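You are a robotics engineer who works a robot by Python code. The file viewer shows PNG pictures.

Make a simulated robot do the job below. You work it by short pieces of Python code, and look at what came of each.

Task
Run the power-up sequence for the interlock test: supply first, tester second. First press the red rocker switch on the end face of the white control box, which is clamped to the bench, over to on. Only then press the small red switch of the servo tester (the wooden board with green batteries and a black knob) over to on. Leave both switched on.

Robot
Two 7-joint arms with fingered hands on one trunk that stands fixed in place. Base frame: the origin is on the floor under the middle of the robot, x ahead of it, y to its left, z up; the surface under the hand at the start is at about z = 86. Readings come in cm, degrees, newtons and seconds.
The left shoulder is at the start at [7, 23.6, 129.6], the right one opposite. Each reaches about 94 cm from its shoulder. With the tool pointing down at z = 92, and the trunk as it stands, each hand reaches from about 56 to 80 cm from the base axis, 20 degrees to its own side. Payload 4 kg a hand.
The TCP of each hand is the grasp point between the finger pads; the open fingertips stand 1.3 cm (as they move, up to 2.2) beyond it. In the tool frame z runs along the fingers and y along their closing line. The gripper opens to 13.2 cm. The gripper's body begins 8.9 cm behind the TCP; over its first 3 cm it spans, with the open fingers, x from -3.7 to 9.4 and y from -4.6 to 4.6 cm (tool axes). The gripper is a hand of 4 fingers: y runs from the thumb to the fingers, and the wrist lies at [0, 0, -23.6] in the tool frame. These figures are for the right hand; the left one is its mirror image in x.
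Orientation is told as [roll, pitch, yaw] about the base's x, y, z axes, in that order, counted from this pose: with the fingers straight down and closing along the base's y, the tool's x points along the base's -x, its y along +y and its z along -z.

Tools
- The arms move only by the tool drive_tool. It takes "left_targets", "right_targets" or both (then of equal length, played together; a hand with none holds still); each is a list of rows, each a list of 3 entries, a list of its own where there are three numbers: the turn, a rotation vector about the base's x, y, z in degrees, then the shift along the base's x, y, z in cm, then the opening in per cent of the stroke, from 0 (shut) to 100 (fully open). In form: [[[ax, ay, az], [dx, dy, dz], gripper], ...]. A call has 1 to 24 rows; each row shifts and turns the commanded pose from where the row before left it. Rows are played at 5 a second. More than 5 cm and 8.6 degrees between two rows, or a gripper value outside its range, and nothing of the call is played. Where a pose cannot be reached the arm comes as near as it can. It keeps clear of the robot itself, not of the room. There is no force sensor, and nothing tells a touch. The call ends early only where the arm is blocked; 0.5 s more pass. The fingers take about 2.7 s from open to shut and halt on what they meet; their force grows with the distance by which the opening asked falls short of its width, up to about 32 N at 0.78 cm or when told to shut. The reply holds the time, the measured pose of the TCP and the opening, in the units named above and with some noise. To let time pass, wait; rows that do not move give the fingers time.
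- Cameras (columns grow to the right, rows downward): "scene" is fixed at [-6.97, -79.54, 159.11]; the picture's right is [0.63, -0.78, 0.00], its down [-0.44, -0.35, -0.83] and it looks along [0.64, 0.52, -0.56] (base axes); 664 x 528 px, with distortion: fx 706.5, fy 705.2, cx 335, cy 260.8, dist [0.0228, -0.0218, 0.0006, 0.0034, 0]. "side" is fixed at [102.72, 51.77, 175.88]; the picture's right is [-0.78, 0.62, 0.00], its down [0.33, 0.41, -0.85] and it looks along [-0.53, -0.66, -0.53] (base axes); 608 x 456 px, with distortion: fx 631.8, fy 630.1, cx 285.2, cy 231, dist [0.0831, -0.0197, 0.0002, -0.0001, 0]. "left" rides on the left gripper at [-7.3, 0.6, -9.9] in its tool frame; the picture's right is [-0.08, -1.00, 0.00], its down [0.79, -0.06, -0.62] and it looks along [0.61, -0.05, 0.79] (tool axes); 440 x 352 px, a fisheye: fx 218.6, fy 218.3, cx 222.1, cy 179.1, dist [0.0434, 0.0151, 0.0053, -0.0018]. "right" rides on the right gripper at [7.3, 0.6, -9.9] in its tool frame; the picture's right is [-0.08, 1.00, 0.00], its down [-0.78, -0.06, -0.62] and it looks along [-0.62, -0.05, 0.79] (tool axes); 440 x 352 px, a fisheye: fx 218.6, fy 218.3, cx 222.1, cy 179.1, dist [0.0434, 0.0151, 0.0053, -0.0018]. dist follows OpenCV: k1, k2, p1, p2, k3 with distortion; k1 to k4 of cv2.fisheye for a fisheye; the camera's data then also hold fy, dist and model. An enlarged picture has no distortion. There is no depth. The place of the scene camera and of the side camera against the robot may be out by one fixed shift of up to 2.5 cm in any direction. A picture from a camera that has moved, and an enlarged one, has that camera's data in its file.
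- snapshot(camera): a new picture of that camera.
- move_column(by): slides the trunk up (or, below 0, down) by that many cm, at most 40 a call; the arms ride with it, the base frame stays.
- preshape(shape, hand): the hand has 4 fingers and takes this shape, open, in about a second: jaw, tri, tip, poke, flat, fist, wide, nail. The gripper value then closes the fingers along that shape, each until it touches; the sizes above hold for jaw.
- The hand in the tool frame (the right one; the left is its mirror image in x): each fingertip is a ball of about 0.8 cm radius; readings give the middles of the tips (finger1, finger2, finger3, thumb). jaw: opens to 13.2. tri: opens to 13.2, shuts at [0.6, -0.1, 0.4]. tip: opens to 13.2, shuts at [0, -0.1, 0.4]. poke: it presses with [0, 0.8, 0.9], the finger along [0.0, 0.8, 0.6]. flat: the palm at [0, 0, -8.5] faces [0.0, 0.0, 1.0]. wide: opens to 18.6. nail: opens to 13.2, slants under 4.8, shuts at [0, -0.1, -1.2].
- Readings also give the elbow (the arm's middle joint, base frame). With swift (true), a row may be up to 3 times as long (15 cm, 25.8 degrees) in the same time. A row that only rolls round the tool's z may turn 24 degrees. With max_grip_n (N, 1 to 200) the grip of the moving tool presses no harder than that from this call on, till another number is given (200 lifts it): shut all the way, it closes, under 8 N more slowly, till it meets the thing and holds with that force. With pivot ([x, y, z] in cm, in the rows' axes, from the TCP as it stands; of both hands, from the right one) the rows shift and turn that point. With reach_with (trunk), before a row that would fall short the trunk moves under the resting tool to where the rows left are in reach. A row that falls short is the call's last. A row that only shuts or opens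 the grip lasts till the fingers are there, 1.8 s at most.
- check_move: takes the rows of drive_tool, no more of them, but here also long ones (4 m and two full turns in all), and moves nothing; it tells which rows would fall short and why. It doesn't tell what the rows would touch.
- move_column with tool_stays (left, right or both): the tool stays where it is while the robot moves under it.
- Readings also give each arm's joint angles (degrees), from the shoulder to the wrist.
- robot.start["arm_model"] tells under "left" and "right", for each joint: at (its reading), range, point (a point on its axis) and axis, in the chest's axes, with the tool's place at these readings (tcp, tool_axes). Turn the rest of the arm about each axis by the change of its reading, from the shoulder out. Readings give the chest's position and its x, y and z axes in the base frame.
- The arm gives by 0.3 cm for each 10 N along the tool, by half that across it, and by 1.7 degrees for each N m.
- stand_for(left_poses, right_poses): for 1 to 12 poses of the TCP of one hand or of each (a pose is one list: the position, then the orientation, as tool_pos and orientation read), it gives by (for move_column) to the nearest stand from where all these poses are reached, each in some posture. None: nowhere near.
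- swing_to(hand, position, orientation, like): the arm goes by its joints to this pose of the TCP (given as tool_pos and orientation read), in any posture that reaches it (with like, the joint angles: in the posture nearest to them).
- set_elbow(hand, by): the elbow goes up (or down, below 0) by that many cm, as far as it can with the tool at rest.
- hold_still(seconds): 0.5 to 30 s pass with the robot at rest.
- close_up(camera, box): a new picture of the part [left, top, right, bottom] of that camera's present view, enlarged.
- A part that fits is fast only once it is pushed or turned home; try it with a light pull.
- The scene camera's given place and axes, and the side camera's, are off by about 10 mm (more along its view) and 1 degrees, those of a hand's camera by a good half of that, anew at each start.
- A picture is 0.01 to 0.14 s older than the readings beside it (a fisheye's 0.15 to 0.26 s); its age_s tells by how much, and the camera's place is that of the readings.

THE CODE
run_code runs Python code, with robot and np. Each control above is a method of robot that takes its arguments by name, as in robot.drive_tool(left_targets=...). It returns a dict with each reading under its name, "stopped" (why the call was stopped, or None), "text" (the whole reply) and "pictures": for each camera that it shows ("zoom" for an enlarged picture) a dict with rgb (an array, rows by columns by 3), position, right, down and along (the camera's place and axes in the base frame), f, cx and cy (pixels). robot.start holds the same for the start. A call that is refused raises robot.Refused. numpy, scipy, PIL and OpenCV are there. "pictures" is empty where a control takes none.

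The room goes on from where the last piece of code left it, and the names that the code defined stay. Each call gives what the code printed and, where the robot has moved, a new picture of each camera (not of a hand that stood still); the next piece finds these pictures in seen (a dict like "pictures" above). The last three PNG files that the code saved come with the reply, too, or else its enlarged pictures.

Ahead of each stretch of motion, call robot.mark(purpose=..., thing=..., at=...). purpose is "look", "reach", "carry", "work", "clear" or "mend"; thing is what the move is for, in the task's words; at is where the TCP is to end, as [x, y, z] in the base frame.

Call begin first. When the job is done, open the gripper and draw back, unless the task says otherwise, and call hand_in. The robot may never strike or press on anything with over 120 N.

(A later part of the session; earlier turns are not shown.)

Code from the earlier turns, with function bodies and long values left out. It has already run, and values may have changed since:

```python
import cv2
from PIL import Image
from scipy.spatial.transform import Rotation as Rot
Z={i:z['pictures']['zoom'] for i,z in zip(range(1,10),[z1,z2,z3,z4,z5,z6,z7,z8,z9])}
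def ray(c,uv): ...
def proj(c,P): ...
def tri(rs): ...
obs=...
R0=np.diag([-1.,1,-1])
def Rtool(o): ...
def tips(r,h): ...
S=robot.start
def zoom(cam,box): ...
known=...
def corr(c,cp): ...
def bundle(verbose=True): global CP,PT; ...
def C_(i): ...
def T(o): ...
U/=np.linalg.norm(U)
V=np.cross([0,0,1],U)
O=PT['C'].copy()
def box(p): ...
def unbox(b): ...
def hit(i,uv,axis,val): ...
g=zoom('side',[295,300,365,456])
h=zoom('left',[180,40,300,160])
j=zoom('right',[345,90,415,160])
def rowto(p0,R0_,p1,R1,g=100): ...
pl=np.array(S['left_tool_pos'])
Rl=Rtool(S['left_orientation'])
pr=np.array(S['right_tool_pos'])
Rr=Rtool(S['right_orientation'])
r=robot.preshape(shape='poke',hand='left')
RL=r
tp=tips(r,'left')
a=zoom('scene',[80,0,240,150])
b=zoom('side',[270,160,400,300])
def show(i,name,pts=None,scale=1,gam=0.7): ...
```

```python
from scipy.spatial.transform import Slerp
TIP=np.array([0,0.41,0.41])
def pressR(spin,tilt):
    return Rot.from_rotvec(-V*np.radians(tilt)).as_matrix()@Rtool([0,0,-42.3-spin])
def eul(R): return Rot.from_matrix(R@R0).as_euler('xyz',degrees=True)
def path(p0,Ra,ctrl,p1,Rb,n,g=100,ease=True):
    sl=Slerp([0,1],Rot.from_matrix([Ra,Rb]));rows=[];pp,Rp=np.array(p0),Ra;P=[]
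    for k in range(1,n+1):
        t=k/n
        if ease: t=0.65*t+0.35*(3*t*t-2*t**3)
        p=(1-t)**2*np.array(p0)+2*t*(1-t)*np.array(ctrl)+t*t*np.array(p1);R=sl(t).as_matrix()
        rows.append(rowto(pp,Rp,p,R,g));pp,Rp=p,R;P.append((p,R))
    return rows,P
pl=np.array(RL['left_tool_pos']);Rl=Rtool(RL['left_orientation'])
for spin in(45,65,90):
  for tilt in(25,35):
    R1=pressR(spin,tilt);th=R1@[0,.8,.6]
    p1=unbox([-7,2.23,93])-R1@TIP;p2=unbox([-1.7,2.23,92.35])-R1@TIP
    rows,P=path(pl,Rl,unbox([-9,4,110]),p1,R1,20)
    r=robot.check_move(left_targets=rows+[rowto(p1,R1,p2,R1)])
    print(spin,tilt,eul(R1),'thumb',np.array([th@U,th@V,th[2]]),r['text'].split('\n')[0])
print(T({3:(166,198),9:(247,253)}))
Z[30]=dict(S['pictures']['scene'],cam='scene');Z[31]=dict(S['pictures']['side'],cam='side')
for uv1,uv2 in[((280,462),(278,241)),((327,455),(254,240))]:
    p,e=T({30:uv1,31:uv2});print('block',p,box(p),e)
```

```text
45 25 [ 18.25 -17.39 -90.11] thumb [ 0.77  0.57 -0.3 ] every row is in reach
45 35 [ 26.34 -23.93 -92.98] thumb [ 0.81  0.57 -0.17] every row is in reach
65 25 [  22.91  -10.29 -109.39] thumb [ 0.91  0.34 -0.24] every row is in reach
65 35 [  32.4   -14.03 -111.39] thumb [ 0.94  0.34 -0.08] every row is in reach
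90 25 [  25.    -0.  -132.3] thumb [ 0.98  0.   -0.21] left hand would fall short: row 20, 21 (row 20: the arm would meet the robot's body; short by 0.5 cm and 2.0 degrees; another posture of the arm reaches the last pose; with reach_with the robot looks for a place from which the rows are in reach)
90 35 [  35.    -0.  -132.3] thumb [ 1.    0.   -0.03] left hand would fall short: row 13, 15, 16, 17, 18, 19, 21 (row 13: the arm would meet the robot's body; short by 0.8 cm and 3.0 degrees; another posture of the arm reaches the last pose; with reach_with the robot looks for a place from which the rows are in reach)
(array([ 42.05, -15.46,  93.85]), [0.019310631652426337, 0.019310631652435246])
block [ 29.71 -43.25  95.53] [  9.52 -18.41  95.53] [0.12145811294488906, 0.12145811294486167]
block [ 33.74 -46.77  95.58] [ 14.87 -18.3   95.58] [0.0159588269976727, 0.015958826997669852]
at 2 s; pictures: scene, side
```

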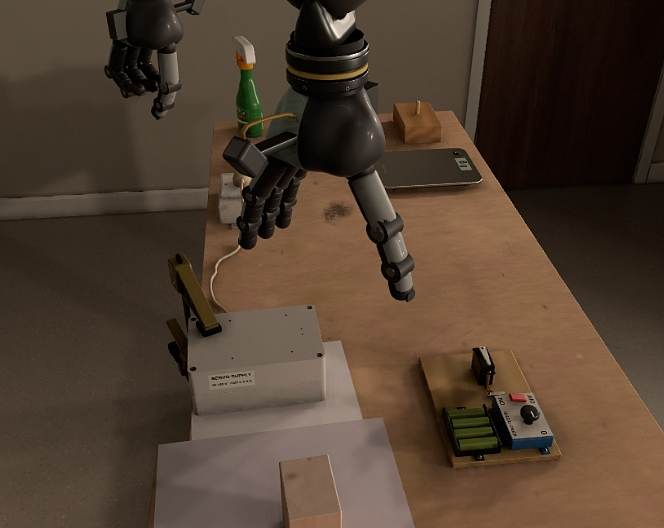

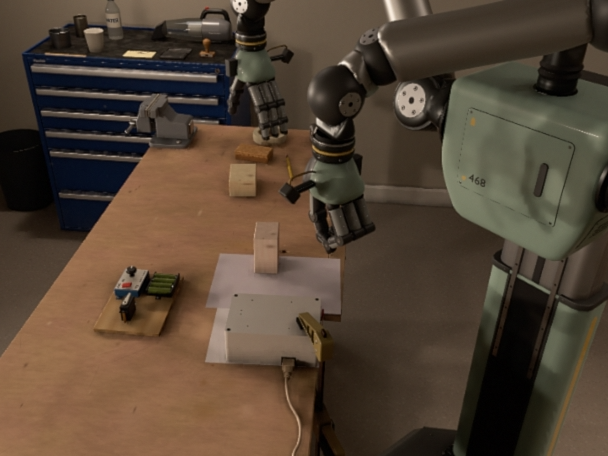

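```python
R1=pressR(55,28)
p1=unbox([-6.5,2.23,92.6])-R1@TIP;p2=unbox([-1.7,2.23,92.35])-R1@TIP
rows,P=path(pl,Rl,unbox([-10,4,108]),p1,R1,16)
print(max(np.linalg.norm(x[0]) for x in rows),max(np.linalg.norm(x[1]) for x in rows))
chk=robot.check_move(left_targets=rows+[rowto(p1,R1,p2,R1)])['text'];print(chk)
# clearance of the curled fingers from the clamp arm
hp=np.array([[x,y,z] for x in(-4,4) for y,z in[(6.8,-4),(3,-2.2),(-4.6,-9),(4.6,-9)]]+[[0,.4,1.3],[-9.4,0.6,-9.9]])
cl=np.array([unbox(np.array([2.6,6.7,95.6])*(1-t)+t*np.array([-1.4,17.1,100.7])) for t in np.linspace(0,1,12)])
md=[np.min(np.linalg.norm((p+hp@R.T)[:,None]-cl[None],axis=2)) for p,R in P+[(p2,R1)]];print(np.array(md))
if chk.startswith('every') and min(md[:-1])>4:
    robot.mark(purpose='reach',thing='red rocker switch of the white control box',at=list(map(float,p1)))
    r=robot.drive_tool(left_targets=rows);print(r['text']);RL=r;cmdL=(p1,R1)
    tp=tips(r,'left');print(box(tp[3]))
```

```text
7.3548686947682995 2.685347809982437
every row is in reach
left fingertips at the last pose, as now bent (base frame): [[34.1, -21.4, 96.5], [34.4, -19.2, 95.8], [34.9, -17.0, 95.2], [35.2, -20.3, 92.5]]
[18.48 16.99 15.51 14.16 13.03 12.23 11.73 11.3  10.93 10.63 10.37 10.03
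  9.2   8.37  7.67  7.12  2.67]
time: 6.8
left_tool_pos: [31.18, -16.85, 92.91]
left_orientation: [23.4, -15.8, -100.7]
left_width: 0.0
left_shape: poke
left_fingertips: [[-2.3, 1.04, -3.27], [0.05, 1.08, -3.31], [2.28, 1.15, -3.26], [-0.08, 0.03, 0.36]]
left_joint angles: [102.1, -18.8, -113.1, 119.4, -62.1, -30.8, -141.8]
left_elbow: [38.3, 9.27, 135.13]
right_tool_pos: [32.02, -48.66, 123.84]
right_orientation: [0.1, 0.1, 0.0]
right_width: 13.19
right_shape: jaw
right_fingertips: [[2.37, 7.35, 0.59], [0.07, 7.46, 0.47], [-2.31, 7.49, 0.49], [-0.04, -7.52, 0.36]]
right_joint angles: [17.4, 144.1, -13.6, 119.4, -68.7, 48.7, 23.5]
right_elbow: [1.43, -44.33, 157.24]
left joints allow a turn about the tool's z of: [30.0, -320.0]
trunk travel left (down, up): [-77.5, 16.5]
chest position: [0.28, -0.14, 129.94]
chest axes: [[1.0, 0.0, -0.0021], [0.0, 1.0, 0.0022], [0.0021, -0.0022, 1.0]]
[-6.93  2.06 92.63]
at 7 s; pictures: scene, left, side
```

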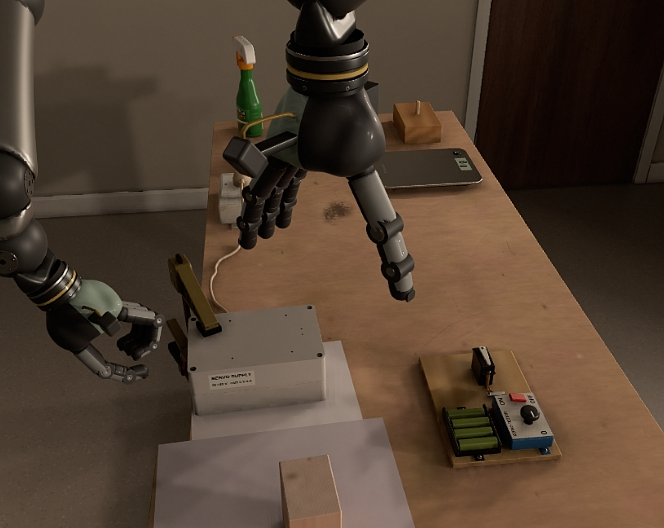

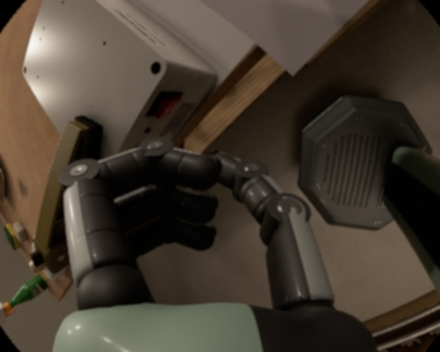

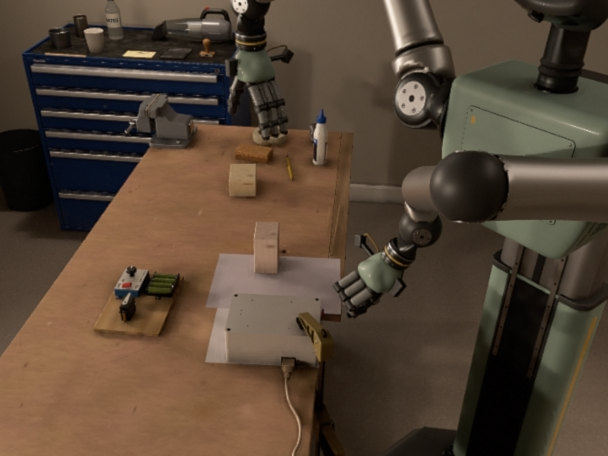

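```python
def zoomh(cam,bx,r):
    i=zoom(cam,bx);Z[i]['Rt']=Rtool(r[cam+'_orientation']);return i
rk=np.array([unbox(x) for x in[[-1.5,2.92,92.73],[-1.5,1.54,92.73],[-1.22,2.92,90.7],[-1.22,1.54,90.7]]])
a=zoomh('left',[125,55,215,145],RL);show(a,'a.png',np.vstack([rk,PT['C']]),scale=2,gam=0.5)
b=zoom('scene',[100,305,210,395]);show(b,'b.png',np.vstack([rk,tp]))
c=zoom('side',[300,265,390,335]);show(c,'c.png',np.vstack([rk,tp]))
print(a,b,c)
```

```text
32 33 34
at 7 s; pictures: a.png, b.png, c.png
```

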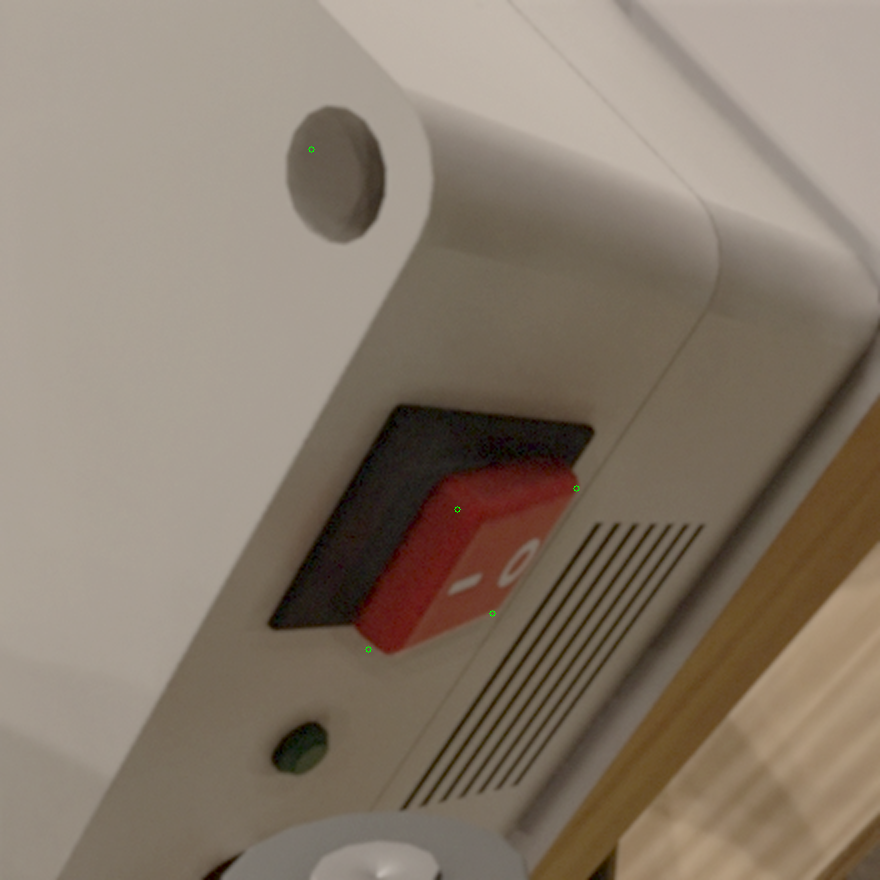

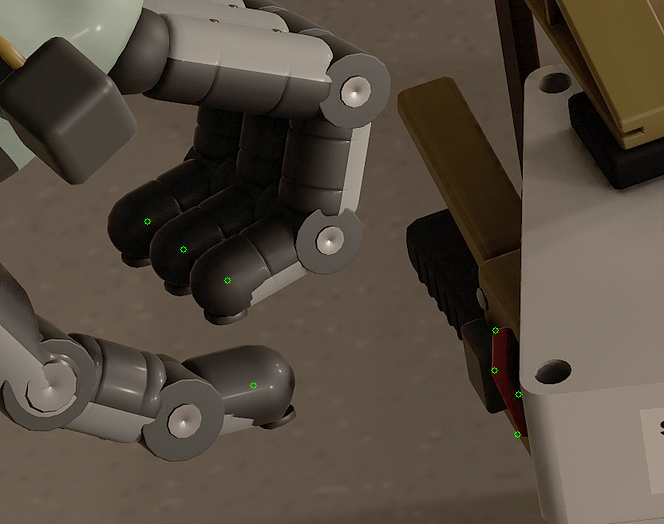

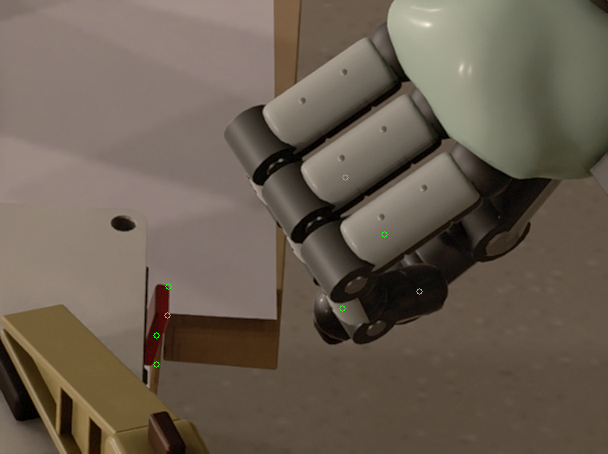

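```python
obs['C'][32]=(168,87);obs['C'][33]=(553,372);obs['C'][34]=(123,223)
obs['q1']={5:(250,256),4:(296,215),32:(196,327)}
obs['q2']={5:(246,305),4:(296,182),32:(242,258)}
obs['q3']={4:(282,273),32:(246,306)}
obs['q4']={5:(276,380),32:(289,244)}
known+= [(33,tp[3],(258,381)),(33,tp[0],(224,279))]
bundle(False);print(CP.reshape(4,6))
for k in['C','q1','q2','q3','q4','rc']: print(k,PT[k],box(PT[k]))
pc=np.array(RL['left_tool_pos']);Rc=Rtool(RL['left_orientation'])
def toolhit(i,uv,x):
    o,d=ray(C_(i),uv);o=Rc.T@(o-pc);d=Rc.T@d;return o+d*(x-o[0])/d[0]
kn=[toolhit(33,(356,91),-3.3),toolhit(33,(331,242),-3.3),toolhit(34,(356,285),3.3),toolhit(34,(375,328),3.2),toolhit(33,(183,421),-1.1)]
sh=unbox([-1.85,2.23,92.4])-tp[3]
for k in kn: print(k,box(pc+Rc@k+sh))
```

```text
[[-0.   -0.87 -1.85  0.16 -0.04 -0.42]
 [ 0.92 -0.13 -0.18  1.05 -0.24  0.16]
 [-0.36  0.2  -0.35  0.48  0.08  0.42]
 [ 0.02 -0.15 -0.2   0.27  0.07  0.83]]
C [ 35.04 -23.15  93.73] [-0.07  0.05 93.73]
q1 [ 35.87 -20.02  92.56] [-1.55  2.92 92.56]
q2 [ 34.91 -21.05  92.56] [-1.57  1.52 92.56]
q3 [ 36.21 -20.26  90.6 ] [-1.14  2.97 90.6 ]
q4 [ 35.19 -21.29  90.69] [-1.2   1.52 90.69]
rc [ 61.11 -57.1   89.41] [42.07 -7.51 89.41]
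[-3.3   5.66 -4.78] [ 1.44  2.84 99.97]
[-3.3   3.01 -2.59] [ 0.55  1.31 97.02]
[ 3.3   5.76 -4.78] [-1.81  8.31 98.21]
[ 3.2   3.15 -2.55] [-2.61  6.72 95.27]
[-1.1  -1.75 -0.87] [-3.2   0.38 93.08]
at 7 s; pictures: none, as the robot has not moved
```

```python
b0=box(tp[3])
way=[[-5.2,2.16,92.42],[-3.9,2.22,92.29],[-3.05,2.22,92.25],[-2.6,2.22,92.25],[-2.3,2.22,92.25],[-2.08,2.22,92.25],[-1.9,2.22,92.25]]
rows=[];pp=tp[3]
for w in way:
    q=unbox(w);rows.append([[0,0,0],list(map(float,q-pp)),100]);pp=q
robot.mark(purpose='work',thing='red rocker switch of the white control box',at=list(map(float,pc+pp-tp[3])))
r=robot.drive_tool(left_targets=rows);print(r['text']);RL=r
tp=tips(r,'left');print(box(tp[3]))
rk=np.array([PT[k] for k in('q1','q2','q3','q4')])
a=zoomh('left',[130,90,250,210],RL);show(a,'a.png',None,scale=2,gam=0.5)
b=zoom('scene',[140,335,210,395]);show(b,'b.png',np.vstack([rk,tp]))
c=zoom('side',[300,280,360,330]);show(c,'c.png',np.vstack([rk,tp]))
```

```text
time: 8.7
left_tool_pos: [34.87, -19.89, 92.57]
left_orientation: [23.3, -15.7, -100.7]
left_width: 0.0
left_shape: poke
left_fingertips: [[-2.3, 1.04, -3.27], [0.05, 1.08, -3.31], [2.28, 1.15, -3.26], [0.02, -0.12, 0.4]]
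left_joint angles: [101.3, -18.4, -113.6, 110.4, -57.8, -26.9, -151.4]
left_elbow: [38.78, 9.92, 134.9]
right_tool_pos: [31.98, -48.77, 123.95]
right_orientation: [0.1, 0.1, 0.0]
right_width: 13.19
right_shape: jaw
right_fingertips: [[2.37, 7.35, 0.59], [0.07, 7.46, 0.47], [-2.31, 7.49, 0.49], [-0.04, -7.52, 0.36]]
right_joint angles: [17.4, 144.0, -13.6, 119.3, -68.7, 48.7, 23.4]
right_elbow: [1.43, -44.33, 157.24]
left joints allow a turn about the tool's z of: [20.0, -330.0]
trunk travel left (down, up): [-77.5, 16.5]
chest position: [0.18, -0.24, 129.96]
chest axes: [[1.0, 0.0001, -0.0018], [-0.0001, 1.0, 0.0016], [0.0018, -0.0016, 1.0]]
[-2.29  2.29 92.17]
at 9 s; pictures: scene, left, side, a.png, b.png, c.png
```

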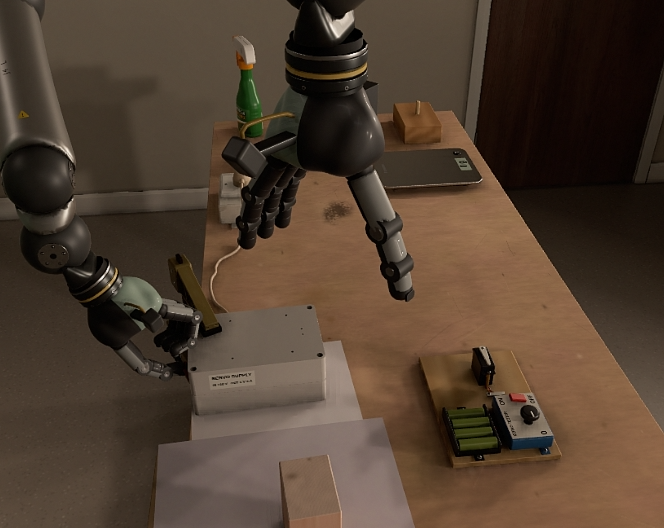

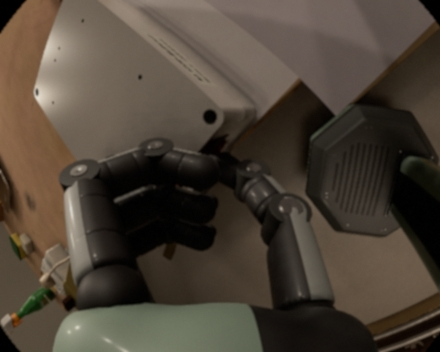

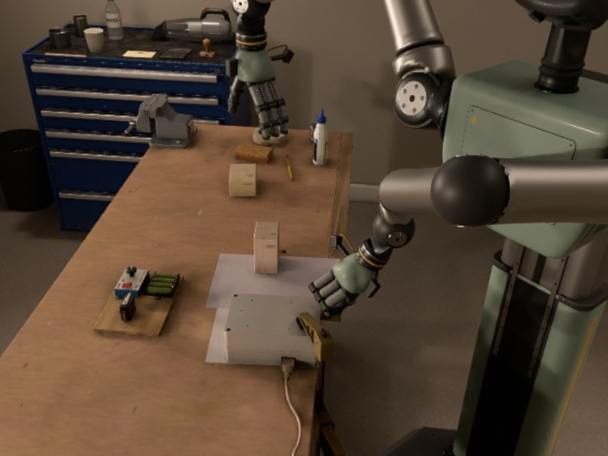

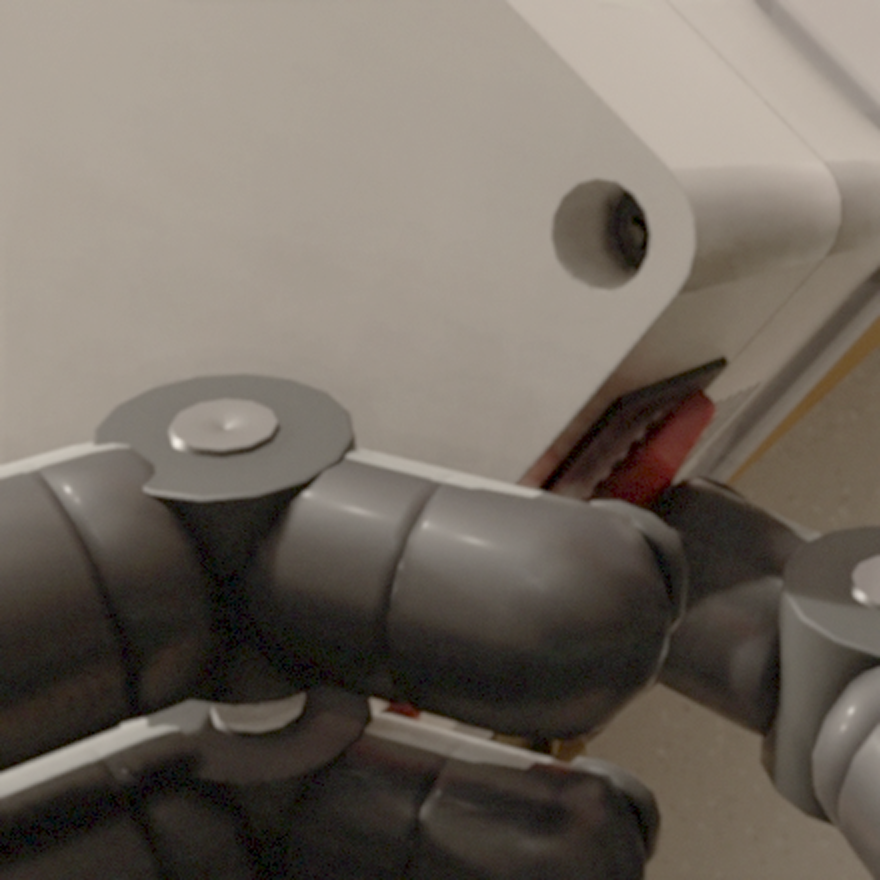

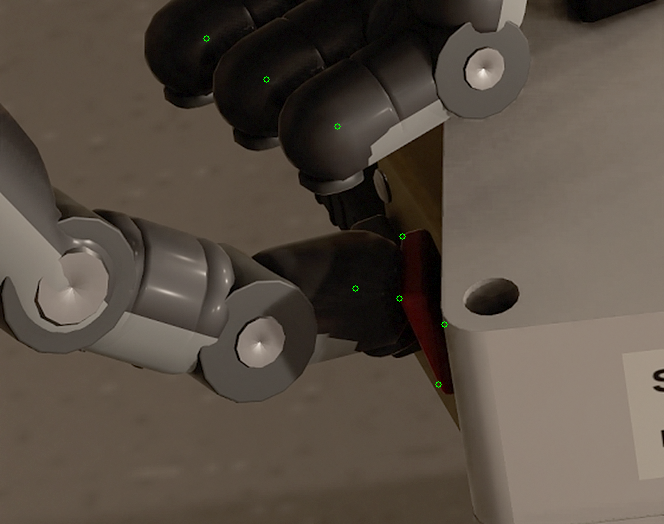

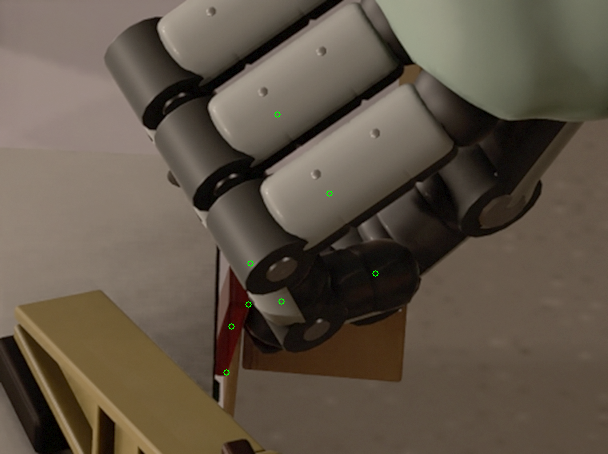

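```python
st=U*0.15+np.array([0,0,0.05])
rows=[[[0,0,0],list(map(float,st)),100]]*3
robot.mark(purpose='work',thing='red rocker switch of the white control box',at=list(map(float,np.array(RL['left_tool_pos'])+3*st)))
r=robot.drive_tool(left_targets=rows);RL=r
for k in('left_tool_pos','left_orientation','left_fingertips','stopped'):print(k,r[k])
tp=tips(r,'left');print(box(tp[3]))
a=zoomh('left',[160,100,260,200],RL);show(a,'a.png',None,scale=2,gam=0.5)
b=zoom('scene',[140,335,210,395]);show(b,'b.png',np.vstack([rk,tp]))
c=zoom('side',[300,280,360,330]);show(c,'c.png',np.vstack([rk,tp]))
```

```text
left_tool_pos [34.98, -20.22, 92.57]
left_orientation [23.1, -15.5, -100.8]
left_fingertips [[-2.3, 1.04, -3.27], [0.05, 1.08, -3.31], [2.28, 1.15, -3.26], [0.1, -0.24, 0.5]]
stopped None
[-2.07  2.12 92.01]
at 10 s; pictures: scene, side, a.png, b.png, c.png
```

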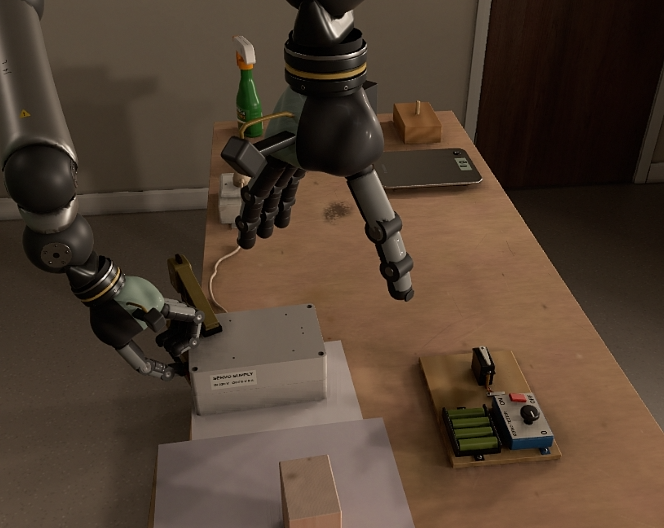

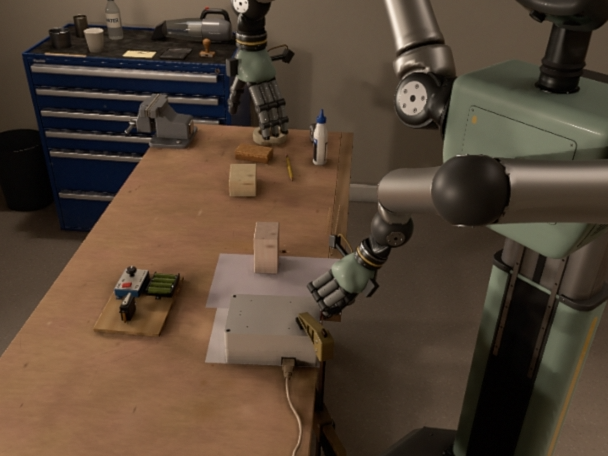

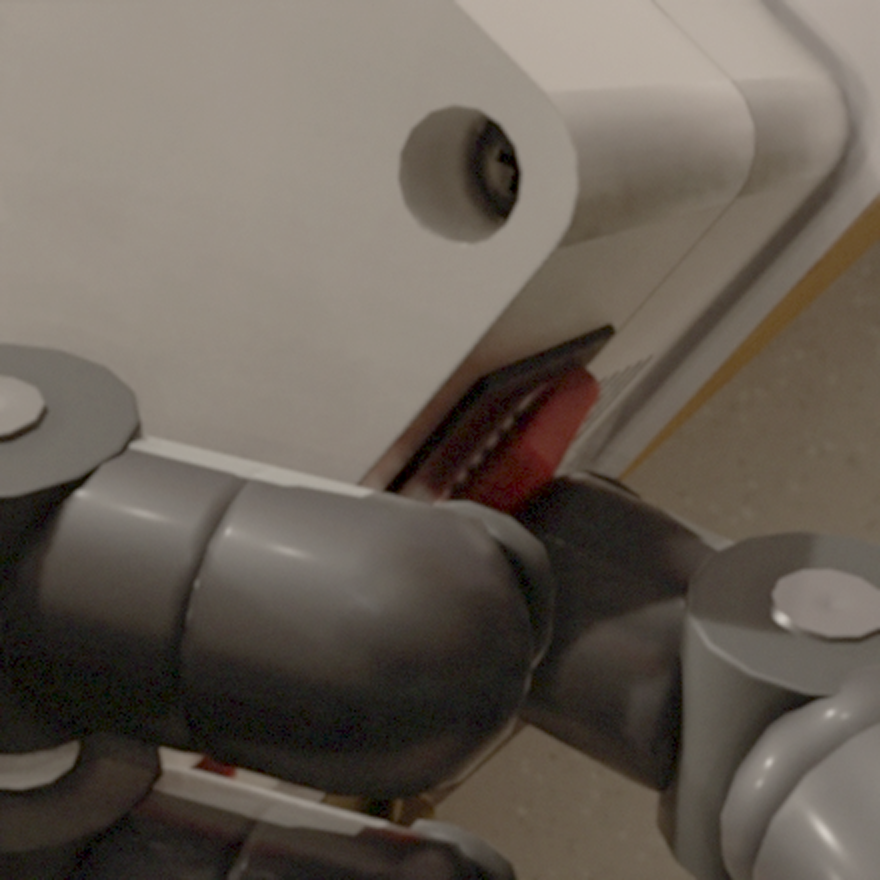

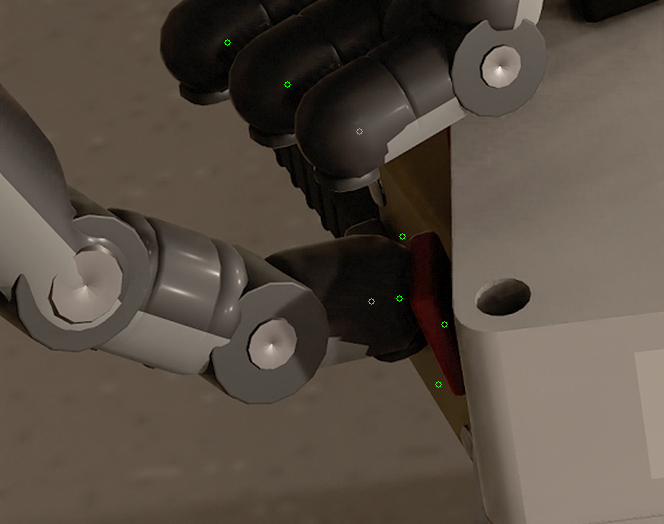

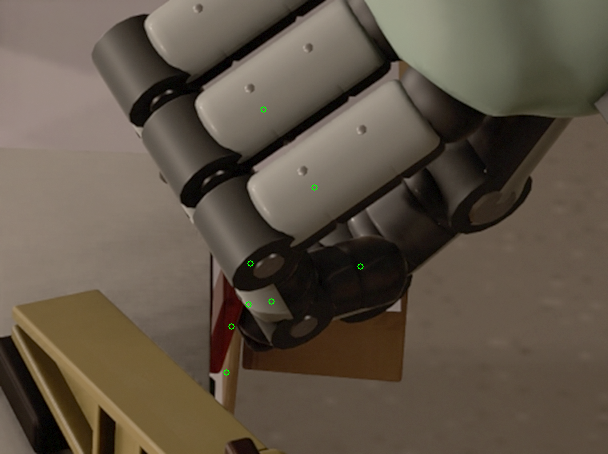

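```python
print(a,b,c)
for n,o in {'thumb knuckle':{b:(272,344),a:(414,302)},'rk top-v':{b:(413,300),a:(274.5,236)},'rk bot-v':{b:(451,393),a:(299.5,191)},'hole':{b:(503,297),a:(230,87)}}.items():
    p,e=T(o);print(n,box(p),np.array(e))
pc=np.array(RL['left_tool_pos']);Rc=Rtool(RL['left_orientation'])
print('knuckle tool',Rc.T@(T({b:(272,344),a:(414,302)})[0]-pc))
print('hole now',hit(b,(503,297),2,93.73))
a2=zoomh('left',[195,130,255,190],RL);b2=zoom('scene',[165,355,200,385]);c2=zoom('side',[312,298,342,324])
ring=np.array([tp[3]+0.9*(np.cos(t)*U+np.sin(t)*np.array([0,0,1])) for t in np.linspace(0,2*np.pi,16,endpoint=False)]+[tp[3]])
show(a2,'a.png',ring,scale=2,gam=0.45);show(b2,'b.png',ring,gam=0.45);show(c2,'c.png',ring,gam=0.45)
print(a2,b2,c2)
```

```text
38 39 40
thumb knuckle [-3.25  0.55 92.8 ] [0.17 0.17]
rk top-v [-1.25  1.34 92.69] [0.1 0.1]
rk bot-v [-0.87  1.34 90.72] [0.15 0.15]
hole [ 0.21 -0.07 93.82] [0.09 0.09]
knuckle tool [-0.81 -1.7  -0.73]
hole now [ 0.13 -0.04 93.73]
41 42 43
at 10 s; pictures: a.png, b.png, c.png
```

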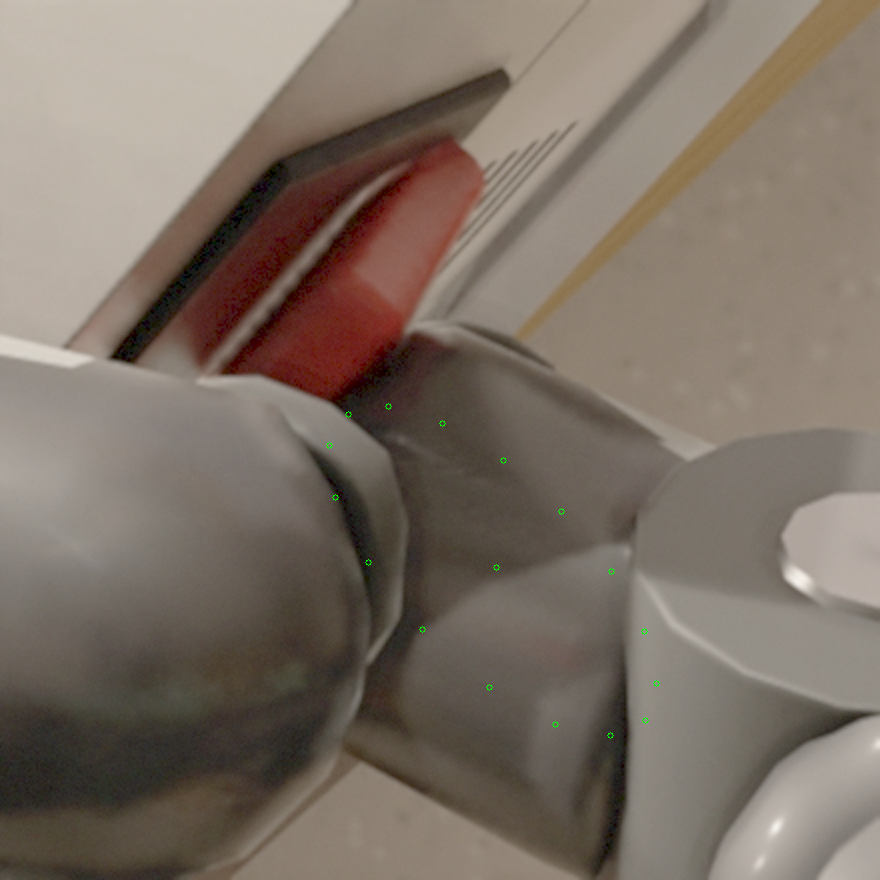

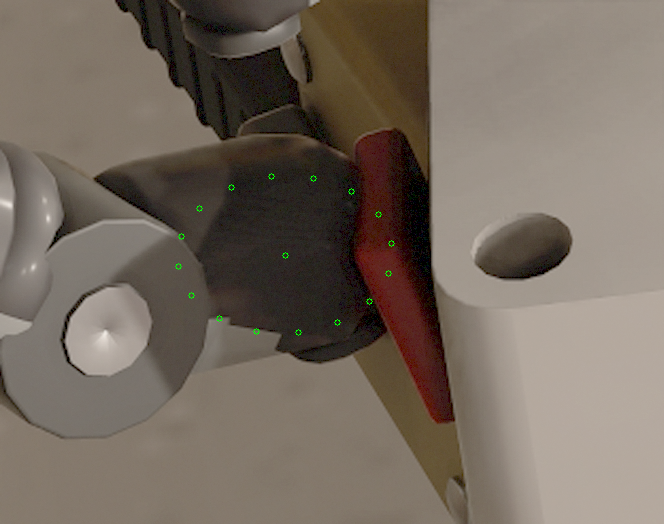

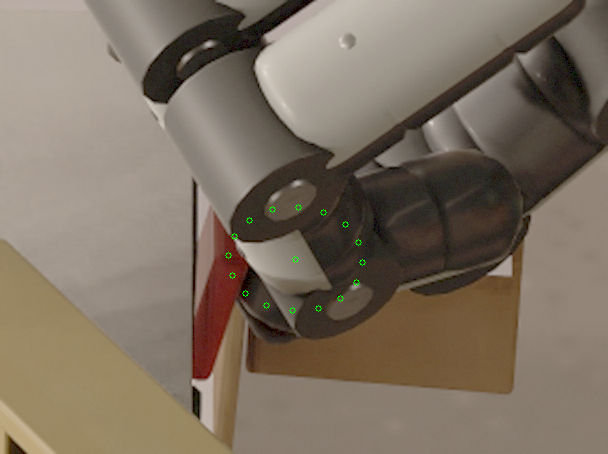

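```python
cur=np.array([-1.45,2.22,92.40])
def wayrows(cur,way):
    rows=[]
    for w in way:
        rows.append([[0,0,0],list(map(float,unbox(w)-unbox(cur))),100]);cur=np.array(w)
    return rows,cur
rows,cur=wayrows(cur,[[-2.05,2.18,92.42],[-2.55,2.1,92.58],[-2.6,2.05,92.8]])
robot.mark(purpose='mend',thing='red rocker switch of the white control box',at=list(map(float,unbox(cur)-R1@np.array([0,0.03,0.36]))))
r=robot.drive_tool(left_targets=rows);RL=r
for k in('left_tool_pos','left_orientation','left_fingertips','stopped'):print(k,r[k])
def look1():
    global tp
    tp=tips(RL,'left');print(box(tp[3]))
    a2=zoomh('left',[185,115,255,185],RL);b2=zoom('scene',[165,352,200,382]);c2=zoom('side',[312,298,342,324])
    ring=np.array([tp[3]+0.9*(np.cos(t)*U+np.sin(t)*np.array([0,0,1])) for t in np.linspace(0,2*np.pi,16,endpoint=False)]+[tp[3]])
    show(a2,'a.png',None,scale=2,gam=0.45);show(b2,'b.png',ring,gam=0.45);show(c2,'c.png',ring,gam=0.45)
    print(a2,b2,c2)
look1()
```

```text
left_tool_pos [34.23, -19.72, 93.15]
left_orientation [23.5, -15.8, -100.5]
left_fingertips [[-2.3, 1.04, -3.27], [0.05, 1.08, -3.31], [2.28, 1.15, -3.26], [0.04, 0.13, 0.36]]
stopped None
[-2.73  2.15 92.87]
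44 45 46
at 11 s; pictures: scene, left, side, a.png, b.png, c.png
```

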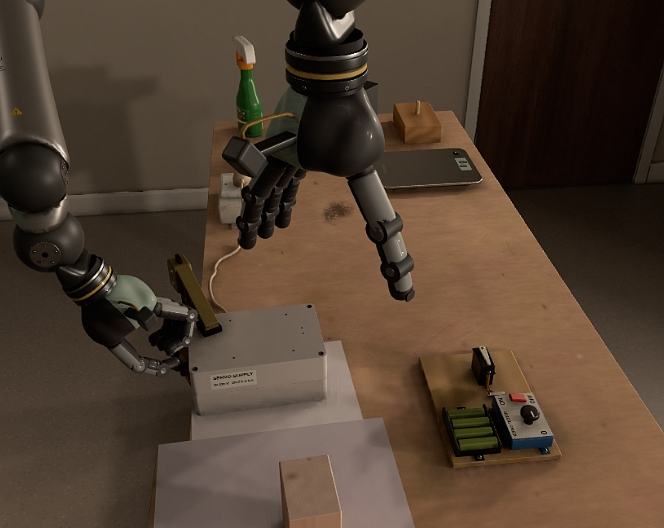

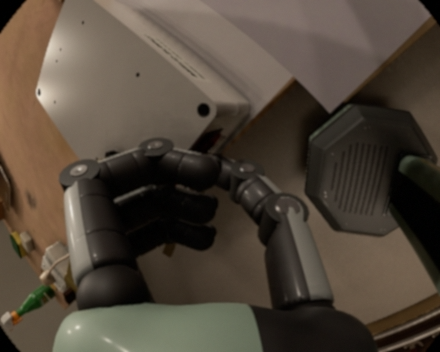

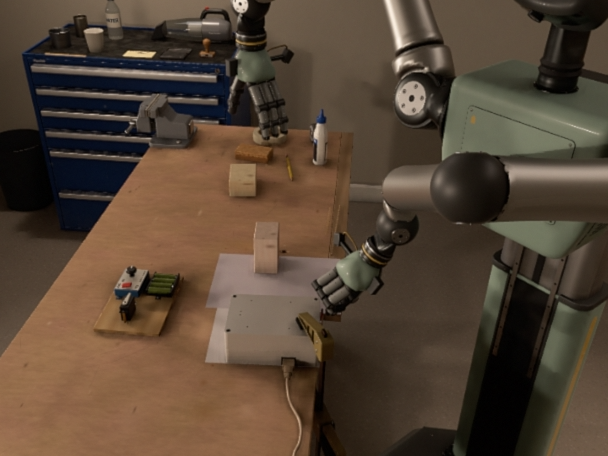

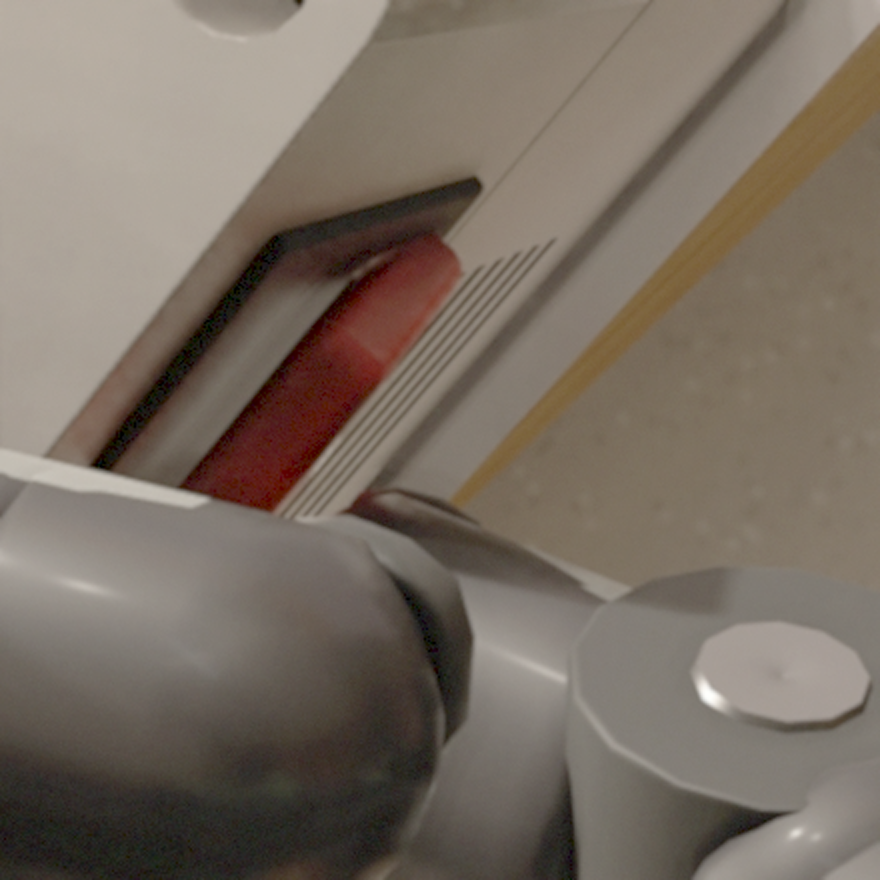

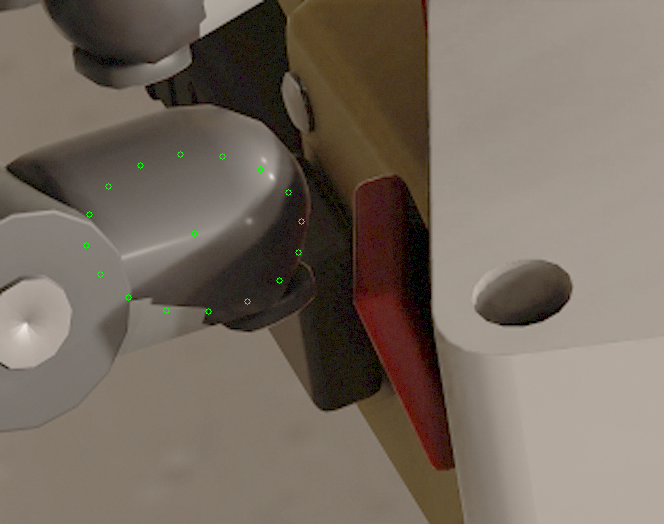

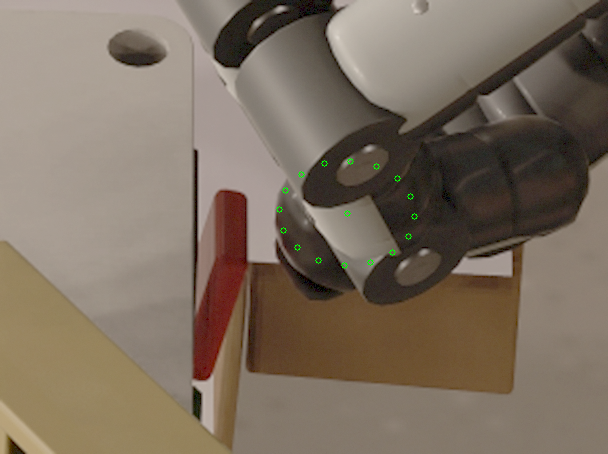

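```python
rows,cur=wayrows(cur,[[-2.25,2.0,92.74],[-2.0,2.0,92.73],[-1.8,2.0,92.73],[-1.62,2.0,92.74],[-1.45,2.0,92.75]])
robot.mark(purpose='work',thing='red rocker switch of the white control box',at=list(map(float,unbox(cur)-R1@np.array([0,0.03,0.36]))))
r=robot.drive_tool(left_targets=rows);RL=r
for k in('left_tool_pos','left_orientation','left_fingertips','stopped'):print(k,r[k])
look1()
```

```text
left_tool_pos [34.82, -20.31, 93.02]
left_orientation [23.0, -15.6, -100.7]
left_fingertips [[-2.3, 1.04, -3.27], [0.05, 1.08, -3.31], [2.28, 1.15, -3.26], [0.01, -0.19, 0.51]]
stopped None
[-2.04  1.9  92.49]
47 48 49
at 12 s; pictures: scene, left, side, a.png, b.png, c.png
```

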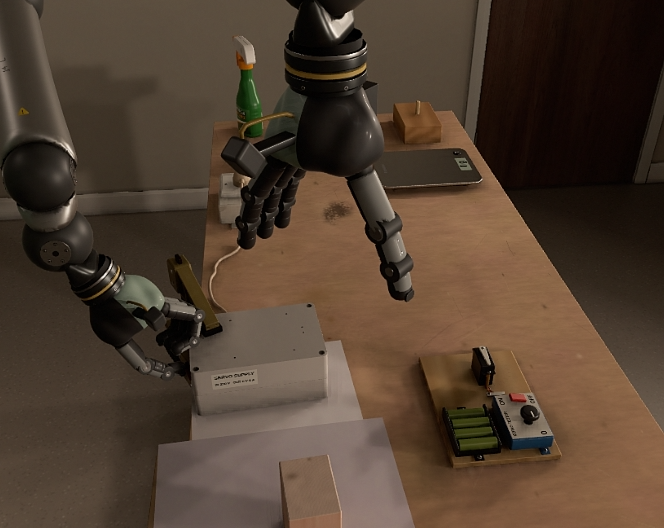

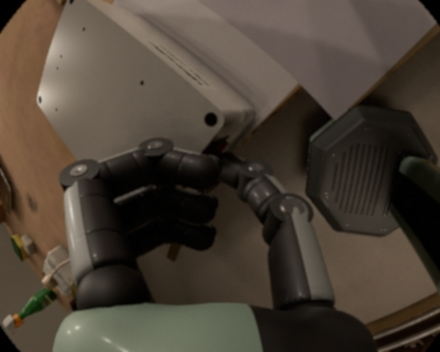

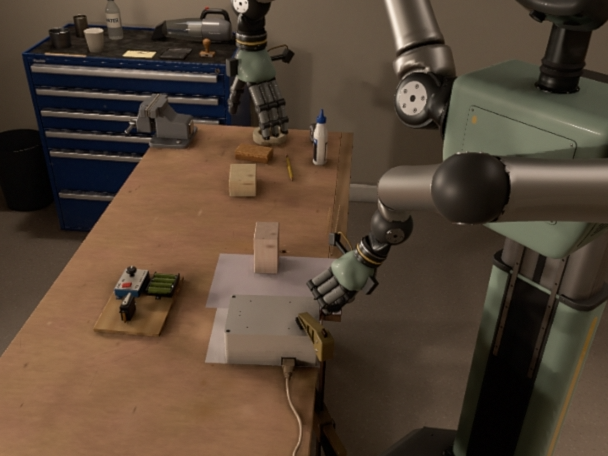

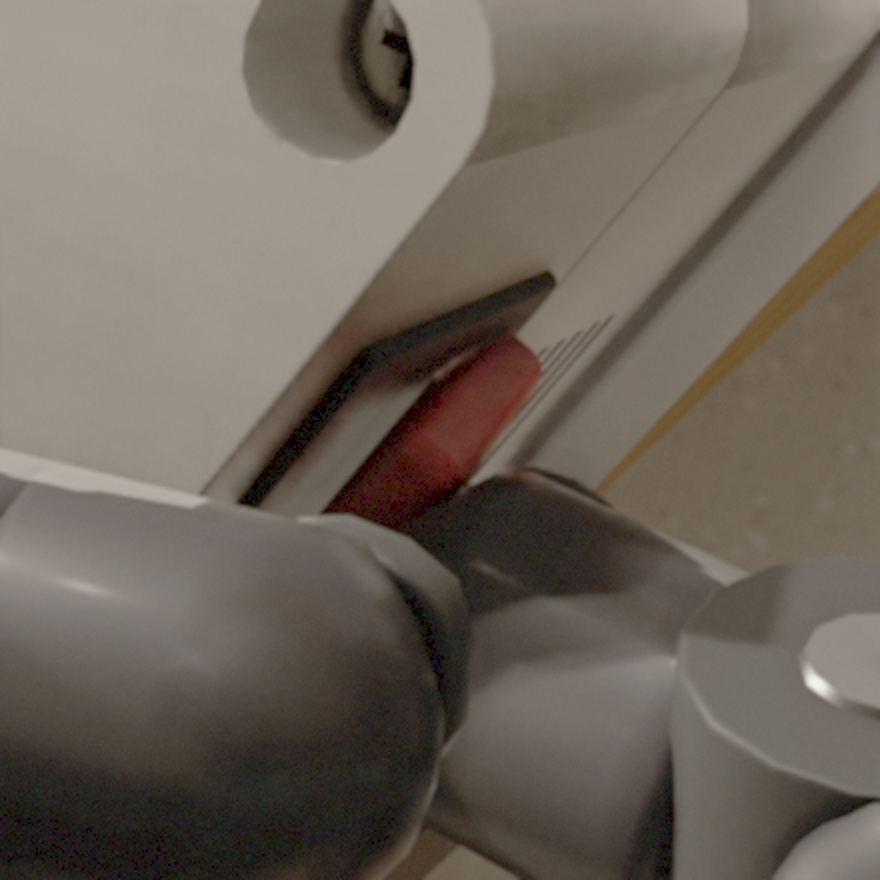

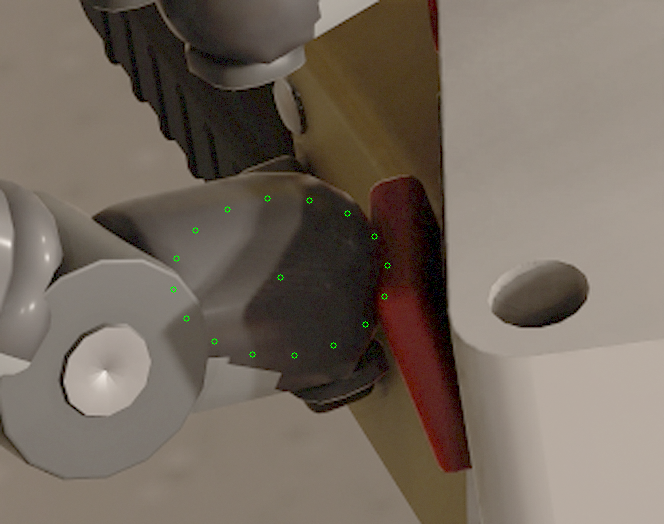

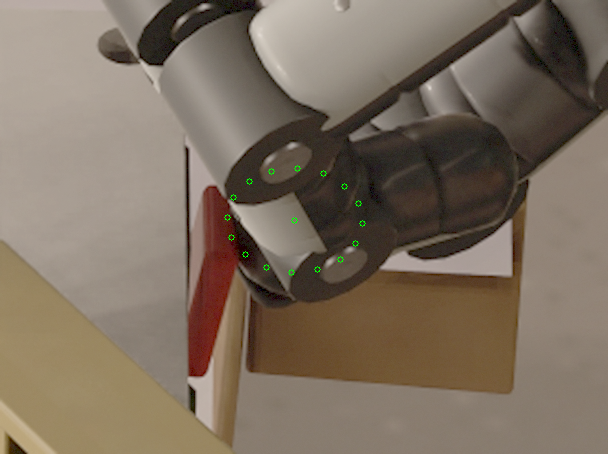

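```python
n3=zoom('scene',[150,240,370,450]);n1=zoom('side',[200,270,350,400])
def pair(i,j,name):
    A=cv2.cvtColor(Z[i]['rgb'],cv2.COLOR_RGB2GRAY).astype(float);B=cv2.cvtColor(Z[j]['rgb'],cv2.COLOR_RGB2GRAY).astype(float)
    B*=np.median(A)/np.median(B)
    im=np.stack([A,B,B],2);im=(255*(np.clip(im,0,255)/255)**0.6).astype(np.uint8)
    Image.fromarray(cv2.resize(im,None,fx=1.5,fy=1.5,interpolation=cv2.INTER_CUBIC)).save(name)
pair(3,n3,'a.png');pair(1,n1,'b.png')
def track(i,j,uv,w=9,s=16):
    A=cv2.cvtColor(Z[i]['rgb'],cv2.COLOR_RGB2GRAY);B=cv2.cvtColor(Z[j]['rgb'],cv2.COLOR_RGB2GRAY)
    u,v=uv;t=A[v-w:v+w+1,u-w:u+w+1];S_=B[v-w-s:v+w+s+1,u-w-s:u+w+s+1]
    m=cv2.matchTemplate(S_,t,cv2.TM_CCOEFF_NORMED);y,x=np.unravel_index(m.argmax(),m.shape)
    dx=dy=0
    if 0<x<2*s and 0<y<2*s:
        dx=0.5*(m[y,x-1]-m[y,x+1])/(m[y,x-1]-2*m[y,x]+m[y,x+1]);dy=0.5*(m[y-1,x]-m[y+1,x])/(m[y-1,x]-2*m[y,x]+m[y+1,x])
    return (u+x-s+dx,v+y-s+dy),m.max()
def boxmove(n3):
    for k in['A','B','C','s1','s2','s3','s4']:
        uv=obs[k][3];u2,q=track(3,n3,uv);p0=hit(3,uv,2,93.75);print(k,p0,hit(n3,u2,2,93.75)-p0,round(q,2))
    for k,uv,z in[('nose',(212,212),95.4),('clamphead',(127,42),100.6)]:
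        u2,q=track(3,n3,uv,w=14);p0=hit(3,uv,2,z);print(k,p0,hit(n3,u2,2,z)-p0,round(q,2))
boxmove(n3)
```

```text
A [16.64 10.51 93.75] [0.   0.42 0.  ] 0.95
B [16.67 -0.01 93.75] [0.34 0.43 0.  ] 0.98
C [-0.07  0.05 93.75] [ 0.35 -0.09  0.  ] 0.94
s1 [13.1   9.19 93.75] [0.04 0.31 0.  ] 0.87
s2 [ 5.13  9.21 93.75] [0.06 0.07 0.  ] 0.96
s3 [13.08  1.23 93.75] [0.3  0.31 0.  ] 0.9
s4 [ 5.09  1.25 93.75] [0.31 0.07 0.  ] 0.88
nose [ 2.65  6.67 95.4 ] [ 0.09 -0.01  0.  ] 0.97
clamphead [ -1.54  16.58 100.6 ] [-0.1  -0.07  0.  ] 0.98
at 12 s; pictures: a.png, b.png
```

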